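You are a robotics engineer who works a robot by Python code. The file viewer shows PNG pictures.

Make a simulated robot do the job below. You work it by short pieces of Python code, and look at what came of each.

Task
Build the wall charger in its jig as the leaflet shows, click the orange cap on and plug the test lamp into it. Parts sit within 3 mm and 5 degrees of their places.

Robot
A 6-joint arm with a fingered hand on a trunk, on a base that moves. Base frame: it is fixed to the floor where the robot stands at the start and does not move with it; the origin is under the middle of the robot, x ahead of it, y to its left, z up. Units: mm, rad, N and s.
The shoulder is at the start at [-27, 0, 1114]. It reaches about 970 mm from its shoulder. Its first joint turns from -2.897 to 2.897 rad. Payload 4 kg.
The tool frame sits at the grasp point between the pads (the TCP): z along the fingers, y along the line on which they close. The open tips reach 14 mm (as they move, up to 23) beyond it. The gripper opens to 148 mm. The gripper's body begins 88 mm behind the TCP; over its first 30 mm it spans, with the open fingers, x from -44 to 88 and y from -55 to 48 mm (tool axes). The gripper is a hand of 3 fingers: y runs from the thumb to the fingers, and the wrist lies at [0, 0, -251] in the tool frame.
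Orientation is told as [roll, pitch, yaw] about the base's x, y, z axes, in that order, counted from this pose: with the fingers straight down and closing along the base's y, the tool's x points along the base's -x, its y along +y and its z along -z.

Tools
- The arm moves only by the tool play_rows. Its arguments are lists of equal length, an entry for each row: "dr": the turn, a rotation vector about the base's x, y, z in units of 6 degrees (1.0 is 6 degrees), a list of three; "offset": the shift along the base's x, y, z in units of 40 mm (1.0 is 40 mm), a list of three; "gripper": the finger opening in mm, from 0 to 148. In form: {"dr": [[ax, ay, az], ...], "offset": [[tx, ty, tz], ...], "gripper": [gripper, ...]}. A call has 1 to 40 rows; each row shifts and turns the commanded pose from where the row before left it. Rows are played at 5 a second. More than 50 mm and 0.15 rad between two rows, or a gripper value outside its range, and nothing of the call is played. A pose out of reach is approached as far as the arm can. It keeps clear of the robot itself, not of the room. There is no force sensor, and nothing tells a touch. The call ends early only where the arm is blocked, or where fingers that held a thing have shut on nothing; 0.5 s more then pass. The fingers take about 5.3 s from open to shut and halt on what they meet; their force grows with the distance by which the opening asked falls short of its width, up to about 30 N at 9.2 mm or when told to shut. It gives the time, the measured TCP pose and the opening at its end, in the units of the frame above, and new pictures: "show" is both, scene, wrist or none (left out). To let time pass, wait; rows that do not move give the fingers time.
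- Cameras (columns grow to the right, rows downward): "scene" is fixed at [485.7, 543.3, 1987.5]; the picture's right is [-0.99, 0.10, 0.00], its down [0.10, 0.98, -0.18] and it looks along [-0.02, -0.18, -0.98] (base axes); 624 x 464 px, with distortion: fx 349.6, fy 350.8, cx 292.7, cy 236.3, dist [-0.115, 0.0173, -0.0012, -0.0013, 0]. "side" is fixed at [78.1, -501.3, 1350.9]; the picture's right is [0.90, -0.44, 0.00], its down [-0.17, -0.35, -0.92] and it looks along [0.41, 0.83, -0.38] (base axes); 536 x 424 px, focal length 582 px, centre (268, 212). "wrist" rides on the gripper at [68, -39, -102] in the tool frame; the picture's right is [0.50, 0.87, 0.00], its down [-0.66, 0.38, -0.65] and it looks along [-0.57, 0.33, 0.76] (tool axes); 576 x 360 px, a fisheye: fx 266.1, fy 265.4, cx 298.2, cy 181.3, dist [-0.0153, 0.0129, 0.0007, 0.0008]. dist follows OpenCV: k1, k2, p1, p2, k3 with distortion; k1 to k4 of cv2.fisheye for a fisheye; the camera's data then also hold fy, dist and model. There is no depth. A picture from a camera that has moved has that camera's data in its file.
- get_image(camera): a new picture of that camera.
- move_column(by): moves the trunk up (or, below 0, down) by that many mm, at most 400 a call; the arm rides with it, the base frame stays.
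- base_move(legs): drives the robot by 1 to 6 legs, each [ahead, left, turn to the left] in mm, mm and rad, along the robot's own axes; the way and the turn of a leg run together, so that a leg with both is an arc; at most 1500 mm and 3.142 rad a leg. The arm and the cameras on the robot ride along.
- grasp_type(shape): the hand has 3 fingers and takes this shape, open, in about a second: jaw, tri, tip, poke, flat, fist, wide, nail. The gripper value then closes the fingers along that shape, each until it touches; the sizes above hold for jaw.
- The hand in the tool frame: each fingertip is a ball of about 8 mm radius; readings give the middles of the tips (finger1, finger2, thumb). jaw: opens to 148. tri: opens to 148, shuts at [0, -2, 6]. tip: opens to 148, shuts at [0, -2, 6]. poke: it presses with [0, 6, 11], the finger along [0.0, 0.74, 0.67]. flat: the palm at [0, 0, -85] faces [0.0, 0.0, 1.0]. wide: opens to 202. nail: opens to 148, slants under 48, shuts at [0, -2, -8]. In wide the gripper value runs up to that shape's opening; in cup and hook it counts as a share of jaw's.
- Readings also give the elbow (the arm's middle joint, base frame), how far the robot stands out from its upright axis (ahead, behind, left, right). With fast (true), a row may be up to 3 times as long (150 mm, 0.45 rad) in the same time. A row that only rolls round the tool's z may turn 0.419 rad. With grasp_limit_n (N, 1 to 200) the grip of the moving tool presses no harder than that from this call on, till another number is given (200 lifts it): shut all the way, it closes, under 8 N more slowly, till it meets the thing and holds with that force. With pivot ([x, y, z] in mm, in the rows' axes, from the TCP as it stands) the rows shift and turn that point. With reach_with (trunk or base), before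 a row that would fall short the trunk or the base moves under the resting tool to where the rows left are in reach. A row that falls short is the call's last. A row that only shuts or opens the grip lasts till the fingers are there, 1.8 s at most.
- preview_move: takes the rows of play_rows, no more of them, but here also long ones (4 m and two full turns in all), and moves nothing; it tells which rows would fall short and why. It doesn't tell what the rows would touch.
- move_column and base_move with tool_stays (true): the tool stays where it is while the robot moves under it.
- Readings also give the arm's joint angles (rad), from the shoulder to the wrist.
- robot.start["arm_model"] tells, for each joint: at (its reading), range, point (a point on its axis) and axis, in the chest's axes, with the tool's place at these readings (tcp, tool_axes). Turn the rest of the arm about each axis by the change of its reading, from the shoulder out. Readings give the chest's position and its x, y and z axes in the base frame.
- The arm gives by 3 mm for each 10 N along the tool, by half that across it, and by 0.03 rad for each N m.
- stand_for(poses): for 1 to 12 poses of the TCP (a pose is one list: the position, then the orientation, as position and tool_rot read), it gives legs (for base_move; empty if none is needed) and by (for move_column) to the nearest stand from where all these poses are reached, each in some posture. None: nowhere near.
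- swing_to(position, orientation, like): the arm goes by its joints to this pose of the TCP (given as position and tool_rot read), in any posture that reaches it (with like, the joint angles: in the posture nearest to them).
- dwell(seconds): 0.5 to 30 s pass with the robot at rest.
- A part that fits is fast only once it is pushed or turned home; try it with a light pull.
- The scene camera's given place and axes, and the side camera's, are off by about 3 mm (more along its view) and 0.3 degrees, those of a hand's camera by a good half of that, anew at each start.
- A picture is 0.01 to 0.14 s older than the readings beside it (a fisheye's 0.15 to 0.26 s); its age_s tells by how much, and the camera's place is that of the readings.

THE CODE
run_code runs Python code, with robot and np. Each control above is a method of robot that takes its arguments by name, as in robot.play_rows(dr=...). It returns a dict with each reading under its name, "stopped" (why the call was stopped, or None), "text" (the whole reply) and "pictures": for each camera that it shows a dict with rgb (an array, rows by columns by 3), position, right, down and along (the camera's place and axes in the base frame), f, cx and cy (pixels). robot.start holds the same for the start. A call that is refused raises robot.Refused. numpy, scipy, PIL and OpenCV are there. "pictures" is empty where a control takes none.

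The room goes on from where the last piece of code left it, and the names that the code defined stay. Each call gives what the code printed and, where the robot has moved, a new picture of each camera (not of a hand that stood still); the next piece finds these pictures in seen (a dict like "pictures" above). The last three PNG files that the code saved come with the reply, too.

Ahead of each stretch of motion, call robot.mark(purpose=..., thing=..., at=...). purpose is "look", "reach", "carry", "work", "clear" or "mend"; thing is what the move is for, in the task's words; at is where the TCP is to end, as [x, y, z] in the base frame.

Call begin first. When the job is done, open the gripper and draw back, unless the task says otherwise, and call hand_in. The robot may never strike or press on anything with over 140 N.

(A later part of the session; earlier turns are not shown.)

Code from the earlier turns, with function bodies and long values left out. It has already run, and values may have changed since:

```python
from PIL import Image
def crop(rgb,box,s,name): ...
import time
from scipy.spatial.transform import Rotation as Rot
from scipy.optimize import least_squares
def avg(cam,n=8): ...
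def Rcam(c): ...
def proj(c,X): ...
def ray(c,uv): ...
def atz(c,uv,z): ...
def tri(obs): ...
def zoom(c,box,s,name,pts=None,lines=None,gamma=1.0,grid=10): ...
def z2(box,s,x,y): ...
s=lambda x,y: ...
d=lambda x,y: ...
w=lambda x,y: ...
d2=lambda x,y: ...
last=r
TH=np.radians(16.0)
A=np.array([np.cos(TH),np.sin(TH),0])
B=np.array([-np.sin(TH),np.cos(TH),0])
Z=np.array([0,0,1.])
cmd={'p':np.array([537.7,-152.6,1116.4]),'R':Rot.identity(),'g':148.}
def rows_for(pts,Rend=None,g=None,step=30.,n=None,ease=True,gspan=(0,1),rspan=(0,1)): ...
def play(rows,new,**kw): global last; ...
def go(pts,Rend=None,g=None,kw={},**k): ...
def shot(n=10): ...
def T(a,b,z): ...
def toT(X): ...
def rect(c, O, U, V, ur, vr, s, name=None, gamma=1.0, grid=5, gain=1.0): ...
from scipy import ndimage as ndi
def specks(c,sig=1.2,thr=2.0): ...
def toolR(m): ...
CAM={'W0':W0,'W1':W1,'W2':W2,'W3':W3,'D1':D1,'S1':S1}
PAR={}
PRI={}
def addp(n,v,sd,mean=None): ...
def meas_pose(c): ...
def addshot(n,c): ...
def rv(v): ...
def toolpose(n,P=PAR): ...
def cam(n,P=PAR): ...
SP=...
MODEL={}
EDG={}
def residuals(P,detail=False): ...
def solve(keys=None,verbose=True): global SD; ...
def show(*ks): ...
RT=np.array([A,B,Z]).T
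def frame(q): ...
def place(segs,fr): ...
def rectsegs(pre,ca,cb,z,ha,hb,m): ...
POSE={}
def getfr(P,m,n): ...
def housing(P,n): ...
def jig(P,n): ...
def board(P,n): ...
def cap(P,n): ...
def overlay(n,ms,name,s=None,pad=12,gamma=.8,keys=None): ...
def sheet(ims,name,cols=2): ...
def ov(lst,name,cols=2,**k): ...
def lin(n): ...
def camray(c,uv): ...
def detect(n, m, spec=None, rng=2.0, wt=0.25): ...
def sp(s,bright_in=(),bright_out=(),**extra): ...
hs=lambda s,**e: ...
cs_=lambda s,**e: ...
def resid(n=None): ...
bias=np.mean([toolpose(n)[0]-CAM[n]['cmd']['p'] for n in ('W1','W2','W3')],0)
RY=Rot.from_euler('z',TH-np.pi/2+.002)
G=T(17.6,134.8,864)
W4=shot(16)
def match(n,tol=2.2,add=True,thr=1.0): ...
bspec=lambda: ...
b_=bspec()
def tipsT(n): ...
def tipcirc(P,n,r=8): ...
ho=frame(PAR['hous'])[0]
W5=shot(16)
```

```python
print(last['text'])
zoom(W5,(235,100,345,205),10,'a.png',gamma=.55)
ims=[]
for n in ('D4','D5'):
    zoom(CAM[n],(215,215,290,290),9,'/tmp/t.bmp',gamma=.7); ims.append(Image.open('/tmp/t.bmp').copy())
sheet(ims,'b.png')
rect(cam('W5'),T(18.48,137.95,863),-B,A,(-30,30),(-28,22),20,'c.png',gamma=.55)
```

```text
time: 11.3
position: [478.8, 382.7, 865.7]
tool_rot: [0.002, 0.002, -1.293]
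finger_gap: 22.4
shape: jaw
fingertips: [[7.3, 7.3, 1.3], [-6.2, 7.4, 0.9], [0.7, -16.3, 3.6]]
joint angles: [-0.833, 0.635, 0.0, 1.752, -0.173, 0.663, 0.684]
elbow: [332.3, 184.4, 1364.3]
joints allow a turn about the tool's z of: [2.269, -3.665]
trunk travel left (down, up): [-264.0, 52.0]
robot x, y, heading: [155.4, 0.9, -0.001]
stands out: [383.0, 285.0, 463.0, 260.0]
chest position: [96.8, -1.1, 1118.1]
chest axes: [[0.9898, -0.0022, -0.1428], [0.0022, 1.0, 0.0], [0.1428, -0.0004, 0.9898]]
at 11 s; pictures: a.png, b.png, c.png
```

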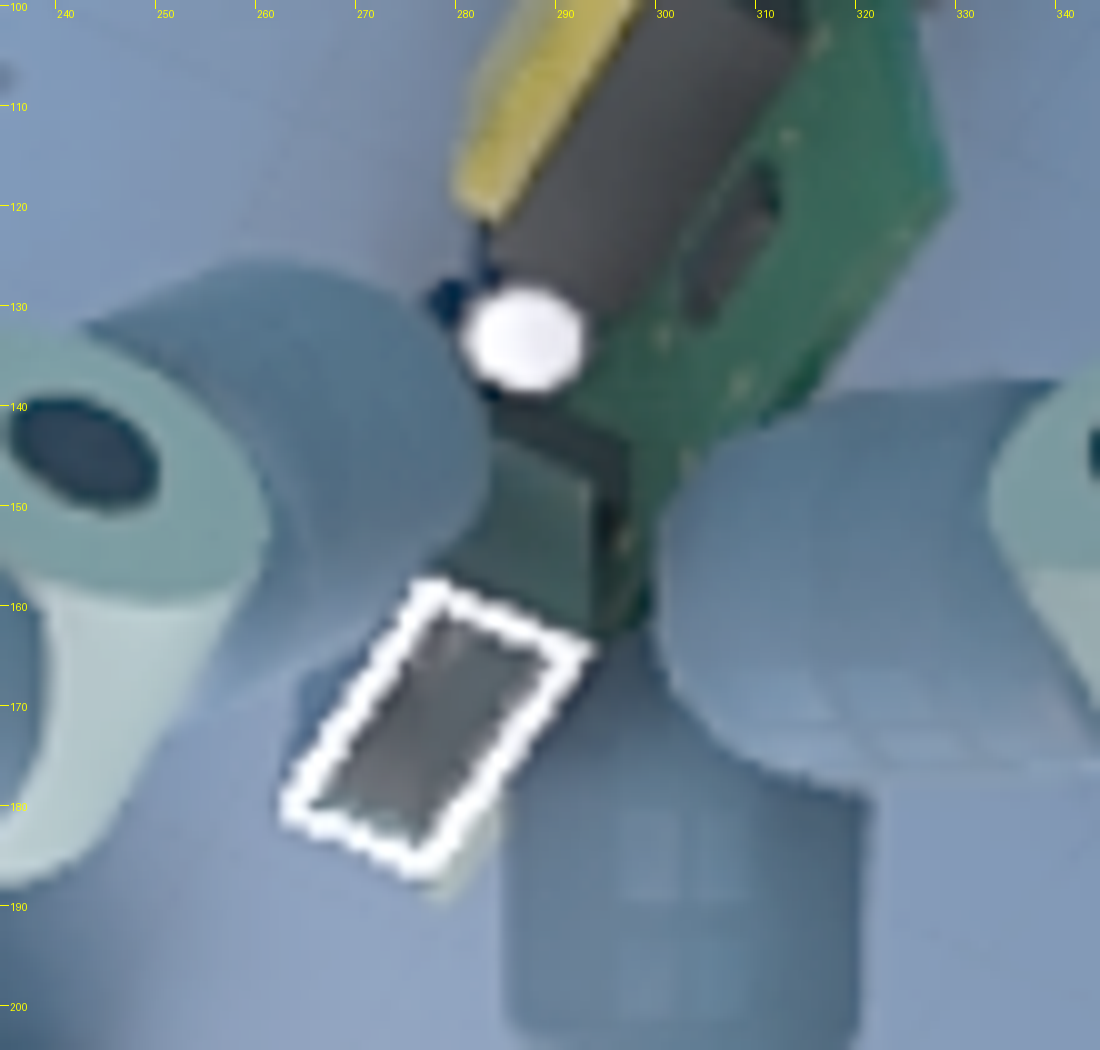

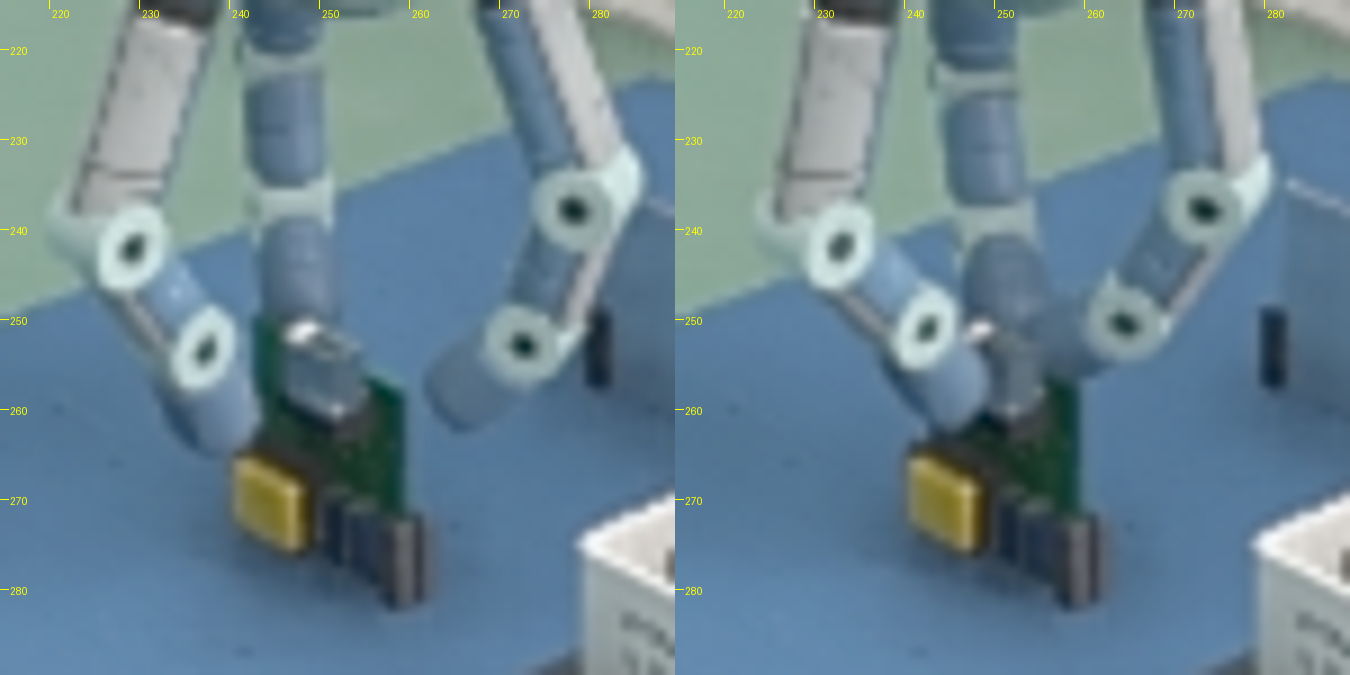

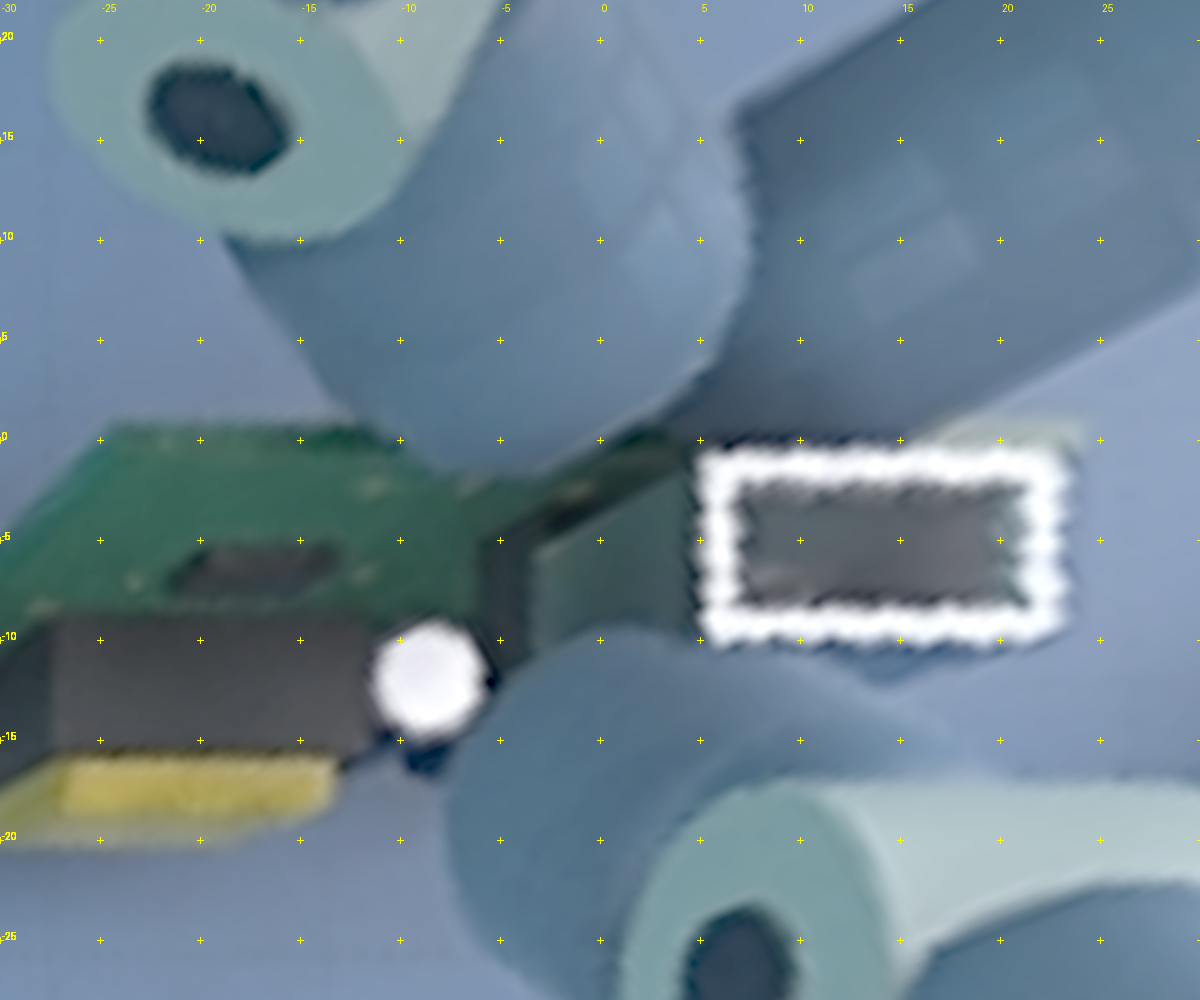

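```python
robot.mark(purpose="carry",thing="circuit board",at=T(7,-6,888).tolist())
go([cmd['p']+12*Z],n=3)
def jigspec(n): detect(n,'jig',sp('tL vBL bL vFL tB',tB=dict(t=(.5,1)),tL=dict(t=(.3,1)),bL=dict(t=(.3,1))),rng=2.5)
W6=shot(16); addshot('W6',W6); CAM['D6']=avg('side',4)
match('W6',3); solve(['W6'])
def carry(m,src,n_from,n_to,name,sd=[3,3,3,60,60,60]):
    p0,Ra=toolpose(n_from); p1,Rb=toolpose(n_to); o,R=frame(PAR[src])
    o2=p1+Rb@Ra.T@(o-p0); R2=Rb@Ra.T@R; w=Rot.from_matrix(RT.T@R2).as_rotvec()*1000
    addp(name,np.r_[toT(o2),w[2],w[0],w[1]],sd); POSE[m,n_to]=name; POSE[m,'D'+n_to[1:]]=name
carry('board','board','W5','W6','b6'); print(PAR['b6'])
ov([('W6',['board']),('D6',['board'])],'a.png',gamma=.6)
```

```text
t 12.2 stopped None cmd [479.87 381.77 876.7 ] meas-cmd [ 0.53  1.13 -0.3 ] rot [0.004, 0.001, -1.293] cmdrot [0.0, 0.0, -1.29] gap 22.3 tips [[7.3, 7.3, 1.3], [-6.2, 7.4, 0.9], [0.7, -16.3, 3.6]]
W6 matched 7
rms 0.6140877791378248
[ 18.78 138.08 872.41   3.04  -1.15   3.31]
at 12 s; pictures: scene, wrist, side, a.png
```

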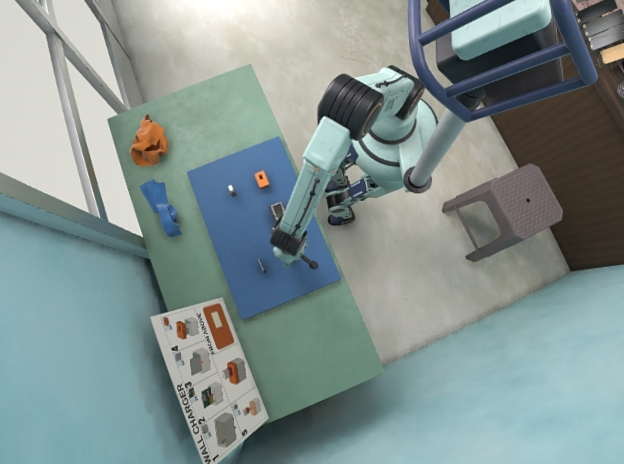

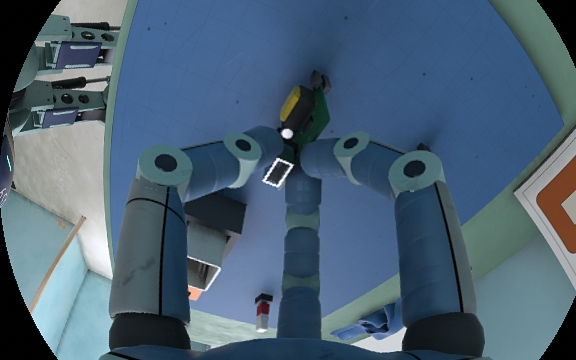

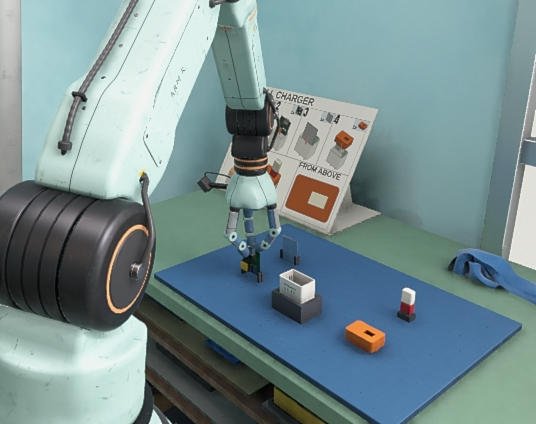

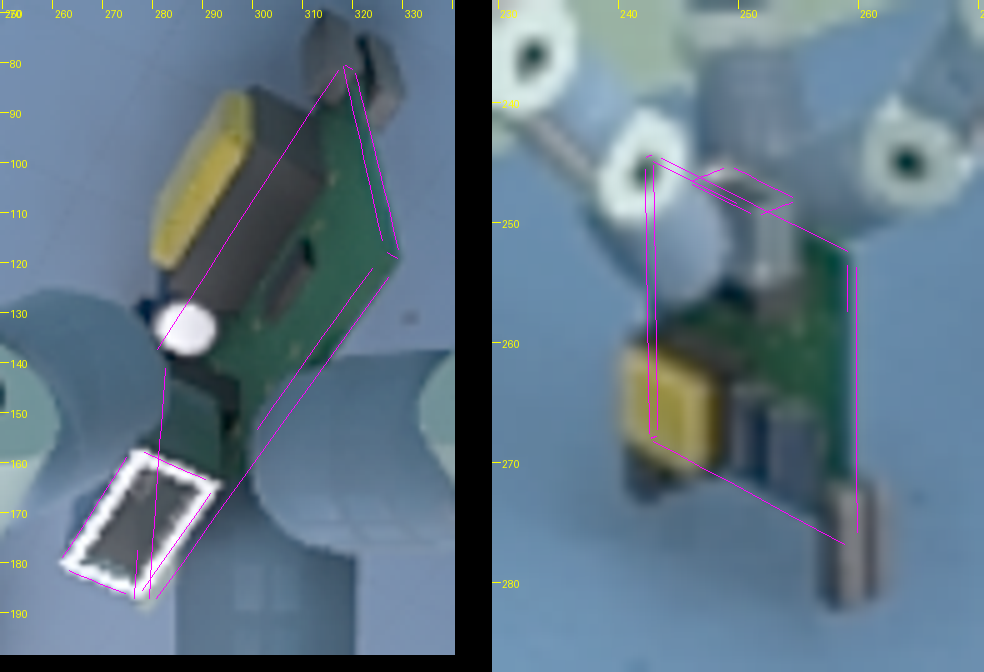

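```python
go([T(18,134,900),T(14,100,946),T(6.8,-5.9,948),T(6.8,-5.9,934)],n=13)
W7=shot(20); addshot('W7',W7); CAM['D7']=avg('side',4)
match('W7',3); solve(['W7'])
carry('board','board','W5','W7','b7'); print(PAR['b7'], toT(toolpose('W7')[0]))
ov([('W7',['board','hous']),('D7',['board','hous'])],'a.png',gamma=.6)
zoom(W7,(250,50,350,195),8,'b.png',gamma=.6)
```

```text
t 15.3 stopped None cmd [507.66 244.2  934.  ] meas-cmd [-1.16  0.1   2.7 ] rot [-0.001, -0.002, -1.295] cmdrot [0.0, 0.0, -1.29] gap 17.4 tips [[10.1, 7.0, 3.5], [-9.3, 7.6, 4.6], [0.0, -15.1, 5.1]]
W7 matched 12
rms 0.6307944173360986
[  6.73  -2.73 932.36   1.81  -4.73   5.8 ] [  5.91  -5.8  935.14]
at 15 s; pictures: scene, wrist, side, a.png, b.png
```

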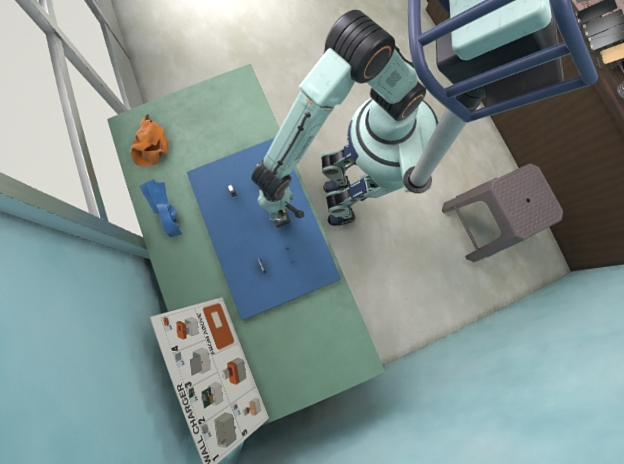

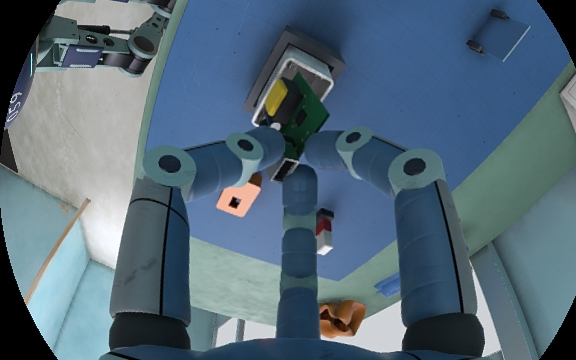

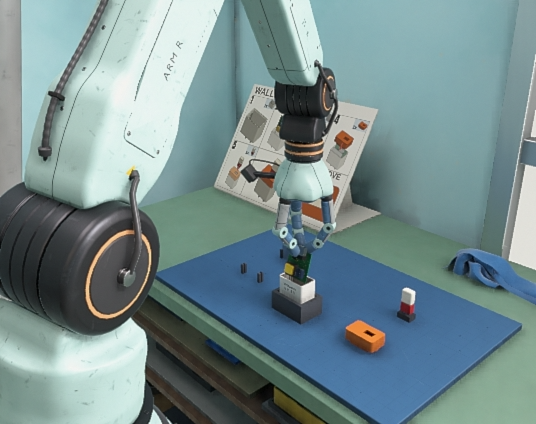

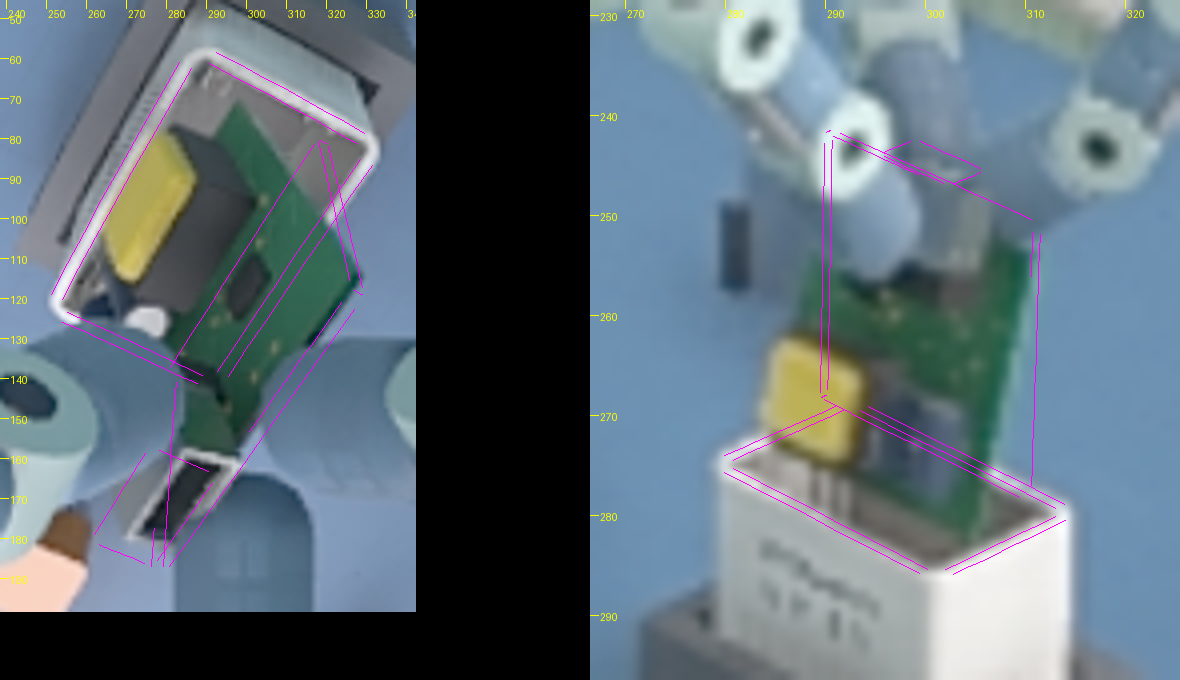

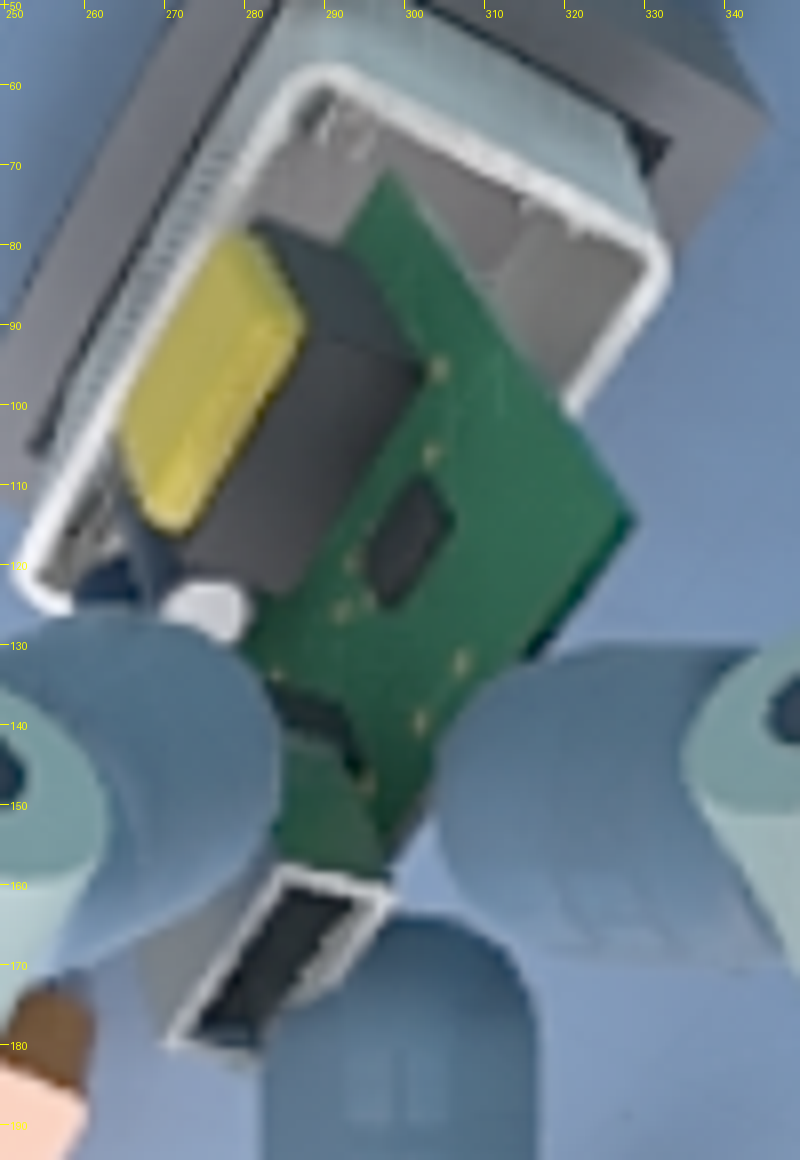

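```python
PTS={}
def fitpts(name,obs):
    def f(q):
        o,R=frame(q); return np.concatenate([proj(cam(n),o+R@np.array(X))[0]-uv for n,X,uv in obs]+[(q-PRI[name][0])/np.array([10,10,10,300,300,600])])
    s=least_squares(f,PAR[name]); PAR[name]=s.x; PRI[name]=(s.x.copy(),PRI[name][1]); print(name,s.x,'res',s.fun[:-6])
hw,ht,h=PAR['bd']; sa,sb,sz,sha,shb=PAR['sd']; zz=lambda x,y:z2((250,50),8,x,y)
zd=lambda x,y:(290+(x-826)/10,230+(y-15)/10)
fitpts('b7',[('W7',(-ht,hw,-h),zz(387,168)),('W7',(-ht,hw,0),zz(624,508)),('W7',(sa-sha,sb+shb,sz),zz(283,863)),('W7',(sa+sha,sb+shb,sz),zz(398,888)),('W7',(sa-sha,sb-shb,sz),zz(160,1048)),('D7',(-ht,-hw,-h),zd(970,545)),('D7',(ht,-hw,0),zd(1036,252))])
detect('W7','hous',hs('oF oL iL oB iB',oB=dict(t=(.75,1)),iB=dict(t=(.75,1))))
detect('W7','board',sp('vLF vLF2 tF sF sL bF',['s'],tF=dict(t=(.55,1)),bF=dict(t=(.9,1)),vLF=dict(t=(0,1)),sF=dict(t=(.1,.9))))
detect('D7','board',sp('vRB vRB2 bF vLF',bF=dict(t=(0,.5)),vLF=dict(t=(.85,1.3))))
solve(['W7','b7']); show('W7','b7'); resid('W7'); resid('D7')
ov([('W7',['board','hous','tips']),('D7',['board','hous','tips'])],'a.png',gamma=.6)
o,R=frame(PAR['b7']); p,Rt=toolpose('W7')
print('tips in board frame',[R.T@(p+Rt@np.array(t)-o) for t in last['fingertips']])
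print('bottom corners',toT(o+R@[0,hw,-h]),toT(o+R@[0,-hw,-h]))
o,R=frame(PAR['board']); p,Rt=toolpose('W5')
print('tips before',[R.T@(p+Rt@np.array(t)-o) for t in W5['meas']['fingertips']])
c=avg('wrist',6); print(np.abs(ndi.gaussian_filter(c['rgb'].astype(float)-W7['rgb'],(1,1,0)))[60:190,260:330].max())
```

```text
b7 [  7.81  -2.88 926.62 -14.76 -35.89 300.31] res [-0.12 -0.32 -0.    0.11 -0.18 -0.57  0.7   0.35 -0.57  0.07  0.32 -0.19  0.85 -0.09]
rms 0.6541408600308003
W7 [ 0.14 -0.85 -1.05  2.67 -0.25  0.93] +- [0.08 0.09 0.17 0.61 0.73 0.45]
b7 [  7.15  -2.87 927.79 -46.49 -44.81 311.72] +- [ 0.16  0.24  0.36 13.3   5.22  6.63]
('sp', 'W7') [ 0.29 -0.06  0.45 -0.48 -0.08  0.21  0.3  -0.28 -0.08 -0.08  0.35 -0.54 -0.05 -0.05  0.04 -0.02  0.    0.04 -0.08  0.04 -0.01 -0.03  0.1   0.11]
('W7', 'hous', 'oF') [-0.05  0.03  0.01  0.09  0.17]
('W7', 'hous', 'oL') [-0.23 -0.14 -0.26]
('W7', 'hous', 'iL') [-0.03  0.15 -0.47]
('W7', 'hous', 'oB') [-0.2]
('W7', 'hous', 'iB') [0.19]
('W7', 'board', 'vLF') [ 0.48 -0.46]
('W7', 'board', 'vLF2') [-0.12  0.1 ]
('W7', 'board', 'sF') [-0.]
('W7', 'board', 'sL') [0.06]
('W7', 'board', 'bF') [0.1]
('D7', 'board', 'vRB') [0.08]
('D7', 'board', 'vRB2') [-0.08]
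('D7', 'board', 'bF') [-0.25]
('D7', 'board', 'vLF') [0.25]
tips in board frame [array([3.69, 6.74, 5.54]), array([  5.6 , -12.54,   3.94]), array([-16.3 ,  -4.09,  -3.18])]
bottom corners [ -7.3   19.35 879.01] [ -9.17 -28.78 881.48]
tips before [array([6.5 , 4.2 , 1.53]), array([ 6.54, -9.31,  1.88]), array([-17.12,  -2.31,  -0.92])]
9.834288425453607
at 15 s; pictures: a.png
```

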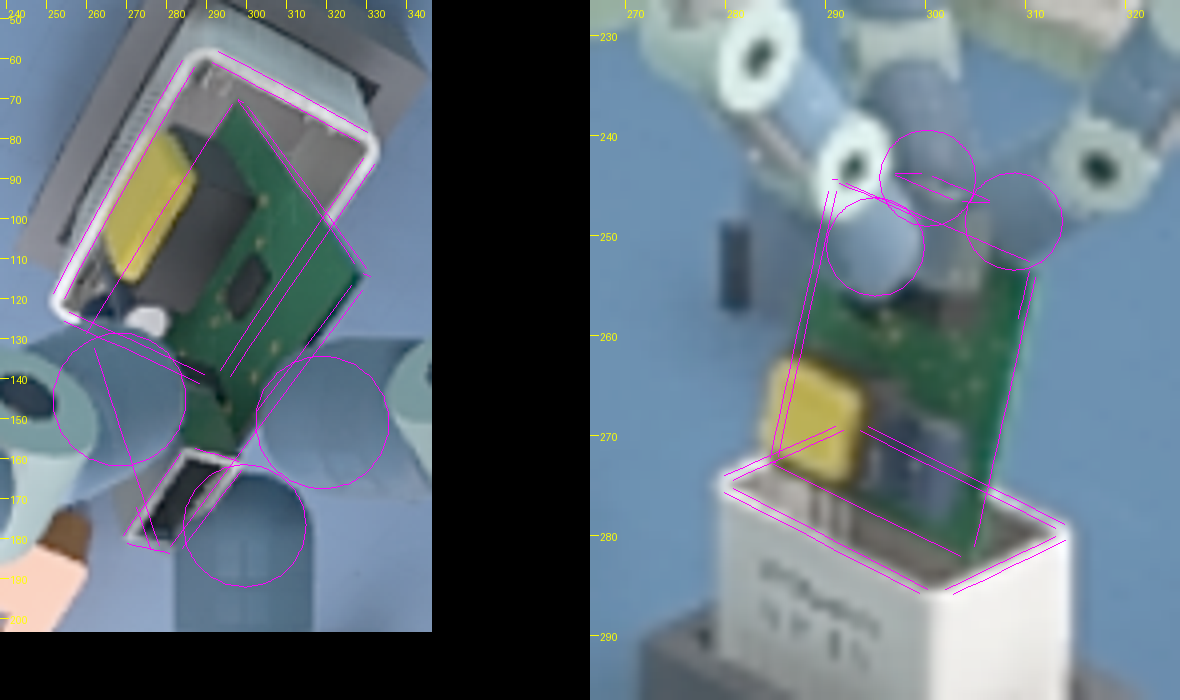

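```python
PAR['b7'][:]=[7.6,-2.88,927,-22,-39,304]
def bspec7(n):
    detect(n,'board',sp('vLF vLF2 tF tB sF sL sR bF',['s'],tF=dict(t=(.55,1),pol=-A),tB=dict(t=(.8,1),pol=A),bF=dict(t=(.9,1)),vLF=dict(t=(0.4,1),ch=[1,0,1]),vLF2=dict(ch=[1,0,1]),sF=dict(t=(.1,.9)),sR=dict(pol=-B,wt=.8)))
    detect('D'+n[1:],'board',sp('vRB vRB2 bF vLF',bF=dict(t=(0,.5)),vLF=dict(t=(.85,1.3))))
bspec7('W7'); EDG['W7','board'].pop('sR',None); solve(['b7']); show('b7')
def tool_for(n,name,q):
    # commanded pose that brings the part (as held in shot n) to pose q, as a correction on the command of that shot
    p,Rt=toolpose(n); o,R=frame(PAR[name]); o2,R2=frame(q); dR=R2@R.T
    p2=o2+dR@(p-o); return CAM[n]['cmd']['p']+(p2-p),Rot.from_matrix(dR)*CAM[n]['cmd']['R']
Hs=PAR['hous']; BA_=Hs[0]+8.2
p2,R2=tool_for('W7','b7',[BA_,Hs[1],Hs[2]+52.5,3,0,0]); print(toT(p2),R2.as_euler('xyz'))
robot.mark(purpose="mend",thing="circuit board",at=p2.tolist())
go([p2],R2,n=9)
W8=shot(20); addshot('W8',W8); CAM['D8']=avg('side',4)
match('W8',3); solve(['W8'])
carry('board','b7','W7','W8','b8'); print(PAR['b8'], toT(toolpose('W8')[0]))
ov([('W8',['board','hous']),('D8',['board','hous'])],'a.png',gamma=.6)
zoom(W8,(240,40,350,195),8,'b.png',gamma=.6)
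```

```text
rms 0.6579081781711398
b7 [  7.01  -2.53 927.98 -14.43 -40.06 297.07] +- [0.13 0.22 0.38 7.37 5.87 4.49]
[  5.49  -6.52 934.54] [ 0.3   0.04 -1.27]
t 17.4 stopped None cmd [506.57 243.25 934.54] meas-cmd [-1.37  0.85  1.26] rot [0.299, 0.04, -1.267] cmdrot [0.298, 0.037, -1.266] gap 17.8 tips [[13.9, 7.6, 6.0], [-15.1, 8.8, 6.1], [0.1, -16.5, 6.4]]
W8 matched 13
rms 0.7501003705644161
[  7.2   -0.97 928.07   8.53   0.58   3.83] [  3.92  -5.01 934.3 ]
at 17 s; pictures: scene, wrist, side, a.png, b.png
```

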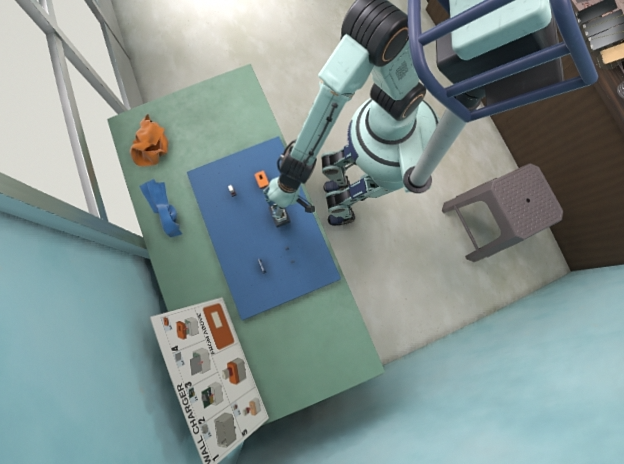

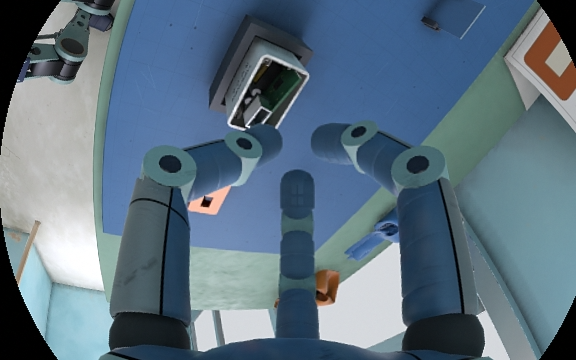

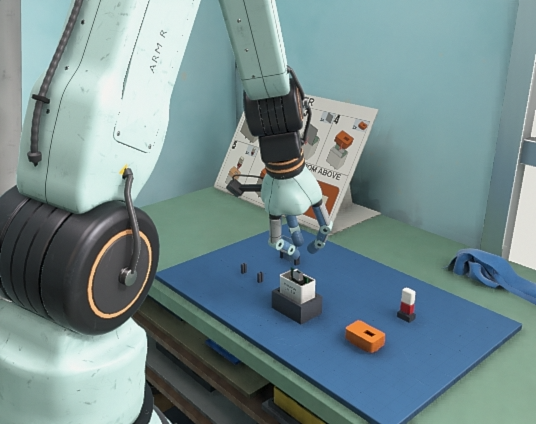

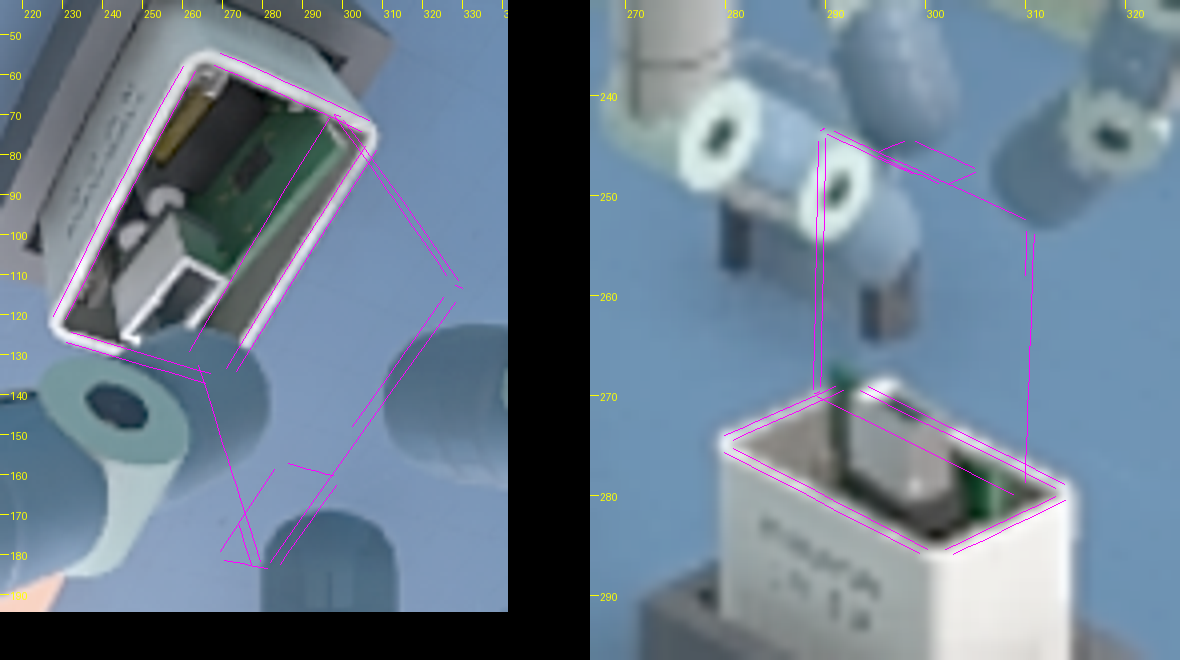

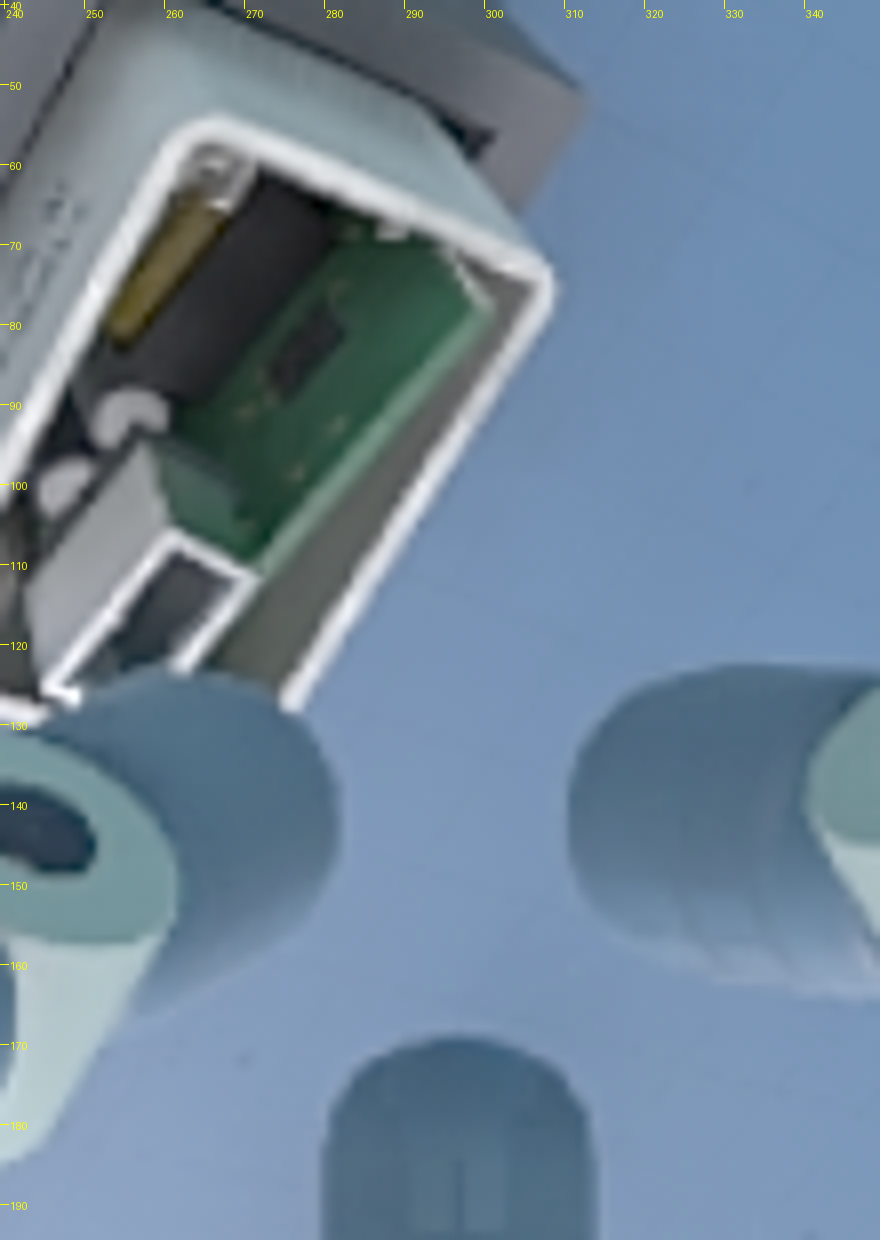

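```python
detect('W8','hous',hs('oF oL iL oB iB iF',oB=dict(t=(.25,1)),iB=dict(t=(.25,1))))
def free(n,sd=[1,1,1,2.5,2.5,2.5]): PRI[n]=(np.zeros(6),np.array(sd,float))
for n in CAM:
    if n[0]=='W': free(n,[.6,.6,.6,1.5,1.5,1.5])
t=time.time(); solve(); print(time.time()-t); show('he','mat','hous','W7','W8')
zz=lambda x,y:z2((240,40),8,x,y); zd=lambda x,y:(290+(x-826)/10,240+(y-95)/10)
PAR['b8'][:]=[5,-2.8,881,-80,0,0]; PRI['b8']=(PAR['b8'].copy(),PRI['b8'][1])
hw,ht,h=PAR['bd']; sa,sb,sz,sha,shb=PAR['sd']
fitpts('b8',[('W8',(-ht,hw,0),zz(478,302)),('W8',(sa-sha,sb+shb,sz),zz(172,527)),('W8',(sa+sha,sb+shb,sz),zz(261,572)),('W8',(sa-sha,sb-shb,sz),zz(38,695)),('D8',(-ht,hw,0),zd(830,366))])
detect('W8','board',sp('tF tB sF sL sB',['s'],tF=dict(pol=A),tB=dict(t=(.5,1),pol=-A),sB=dict(t=(.5,1))))
detect('D8','board',sp('vLF vRB',vLF=dict(t=(0,.6)),vRB=dict(t=(0,.25))))
solve(['b8']); show('b8','bd','sd'); resid('W8')
o,R=frame(PAR['b8']); print([toT(o+R@np.array(x))-PAR['hous'][:3] for x in [(0,hw,0),(0,-hw,0),(0,hw,-h),(0,-hw,-h)]])
ov([('W8',['board','hous']),('D8',['board','hous'])],'a.png',gamma=.6)
zoom(CAM['D8'],(272,258,322,298),20,'b.png',gamma=.7)
```

```text
rms 0.6455854175828851
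4.257388591766357
he [-1.4   1.41  1.4  -2.7  -3.34 -1.79] +- [0.87 0.85 1.21 1.04 1.   1.56]
mat [812.95] +- [1.27]
hous [ -0.45  -3.24 877.08   4.17] +- [0.69 0.74 1.24 2.32]
W7 [ 0.21 -0.5  -0.47  2.37 -1.31  0.42] +- [0.27 0.29 0.29 0.87 0.98 0.76]
W8 [ 0.08 -0.12 -1.06 -2.71  5.06  1.28] +- [0.36 0.31 0.33 0.93 0.91 0.8 ]
b8 [   3.05   -3.47  885.42 -189.91  -32.94   18.72] res [-0.36  0.02 -0.04 -0.2   0.19  0.79  0.23 -0.55 -0.28 -0.03]
rms 0.638357496705016
b8 [   2.22   -3.32  887.46 -217.16  -75.15    8.02] +- [ 0.37  0.28  0.81 13.43 28.   14.02]
bd [24.06  0.87 50.84] +- None
sd [-8.37 -8.06  8.76  4.23  7.96] +- None
('sp', 'W8') [-0.01 -0.04 -0.09  0.22  0.06  0.21 -0.08  0.05 -0.07 -0.16  0.27 -0.38 -0.5   0.1  -0.07 -0.08 -0.12  0.23  0.   -0.08 -0.05 -0.01 -0.12 -0.12
 -0.2  -0.15]
('W8', 'hous', 'oF') [0.06 0.07 0.08 0.08 0.09]
('W8', 'hous', 'oL') [0.05 0.03 0.02]
('W8', 'hous', 'iL') [-0.04  0.04  0.22]
('W8', 'hous', 'oB') [-0.11 -0.1  -0.19 -0.19]
('W8', 'hous', 'iB') [0.11 0.11 0.12 0.13]
('W8', 'hous', 'iF') [-0.05 -0.14 -0.13 -0.21 -0.1 ]
('W8', 'board', 'tF') [ 0.07 -0.02]
('W8', 'board', 'tB') [ 0.05 -0.01 -0.07]
('W8', 'board', 'sF') [ 0.02 -0.06]
('W8', 'board', 'sL') [0.01]
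('W8', 'board', 'sB') [0.03]
[array([ 7.84, 23.34,  8.57]), array([ -2.5 , -23.51,  12.19]), array([  7.02,  19.6 , -42.13]), array([ -3.32, -27.25, -38.5 ])]
at 17 s; pictures: a.png, b.png
```

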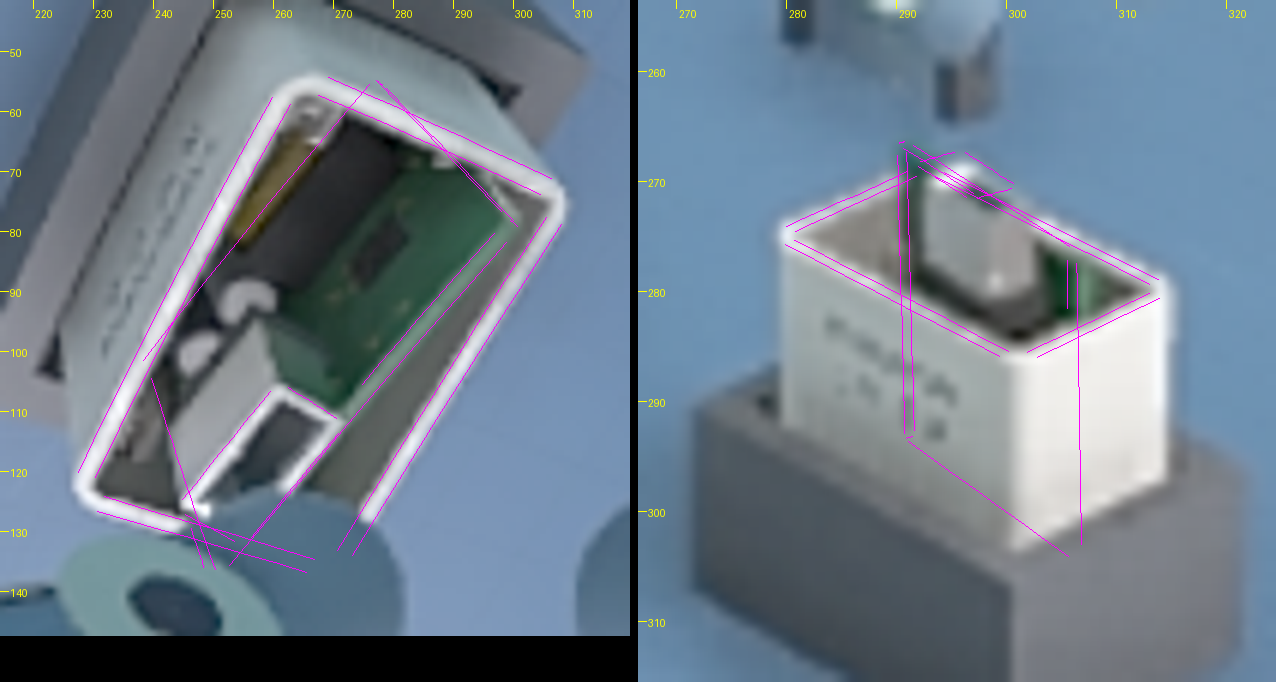

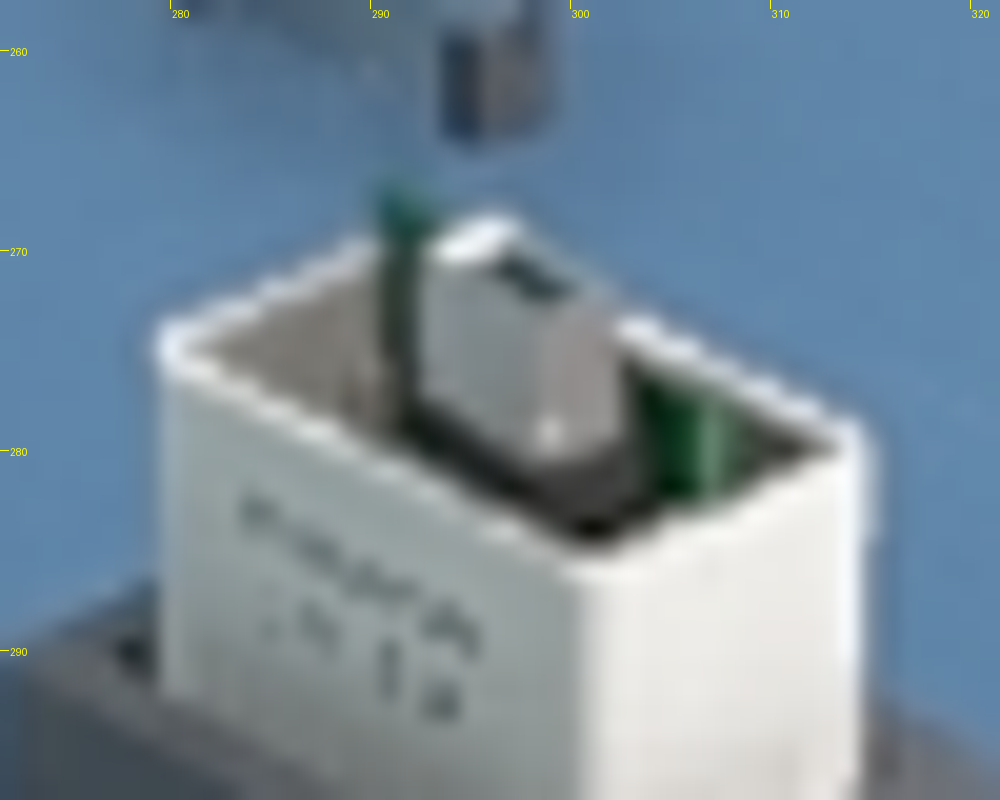

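```python
PAR['b8'][:]=[3.4,-3.4,885.4,-170,0,15]; PRI['b8']=(PAR['b8'].copy(),np.array([3,1,3,60,12,40.]))
detect('W8','board'); detect('D8','board',sp('vLF vRB vRF',vLF=dict(t=(0,.6)),vRB=dict(t=(0,.25),pol=-A,wt=.5),vRF=dict(pol=A,wt=.5,t=(.1,.8))))
solve(['b8']); show('b8'); resid('D8')
o,R=frame(PAR['b8']); print([toT(o+R@np.array(x))-PAR['hous'][:3] for x in [(0,hw,0),(0,-hw,0),(0,hw,-h),(0,-hw,-h)]])
Rg=Rot.from_euler('z',TH-np.pi/2-np.pi/3+PAR['b8'][3]/1000)
G=o+R@np.array([-.45,-8.06,8.0]); print(toT(G))
rows,new=rows_for([G+30*Z,G+17*Z],Rg,36,n=14); print(robot.preview_move(**rows)['text'])
robot.mark(purpose="mend",thing="circuit board",at=G.tolist())
play(rows,new)
def look(k,n=16,tol=3):
    w='W%d'%k; addshot(w,shot(n)); free(w,[.6,.6,.6,2,2,2]); CAM['D%d'%k]=avg('side',4); match(w,tol); solve([w],False); print(w,'tool',toT(toolpose(w)[0]),'cmd',toT(cmd['p'])); return w
look(9); POSE['board','W9']='b8'; POSE['board','D9']='b8'
ov([('W9',['board','hous']),('D9',['board','hous'])],'a.png',gamma=.6)
zoom(CAM['W9'],(235,70,360,195),9,'b.png',gamma=.6)
```

```text
rms 0.6402055555972527
b8 [   3.67   -3.52  884.89 -172.45   -3.14  -14.59] +- [ 0.29  0.26  0.59 11.23 11.34 15.09]
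('D8', 'board', 'vLF') [-0.09]
('D8', 'board', 'vRB') [-0.1]
('D8', 'board', 'vRF') [0.15]
[array([ 8.25, 23.42,  7.76]), array([ -0.01, -23.97,   7.85]), array([  8.97,  23.2 , -43.07]), array([  0.71, -24.2 , -42.98])]
[  1.73 -11.34 892.89]
every row is in reach
fingertips at the last pose, as now bent (base frame): [[519.0, 240.0, 905.0], [496.0, 222.0, 905.0], [493.0, 252.0, 905.0]]
t 20.5 stopped None cmd [504.29 237.57 909.89] meas-cmd [-2.09  1.73  0.51] rot [0.002, 0.001, -2.511] cmdrot [0.0, 0.0, -2.511] gap 35.0 tips [[21.8, 13.8, 5.4], [-21.9, 13.1, 5.7], [0.6, -26.3, 5.9]]
W9 matched 0
W9 tool [ -0.19  -9.04 910.06] cmd [  1.73 -11.34 909.89]
at 20 s; pictures: scene, wrist, side, a.png, b.png
```

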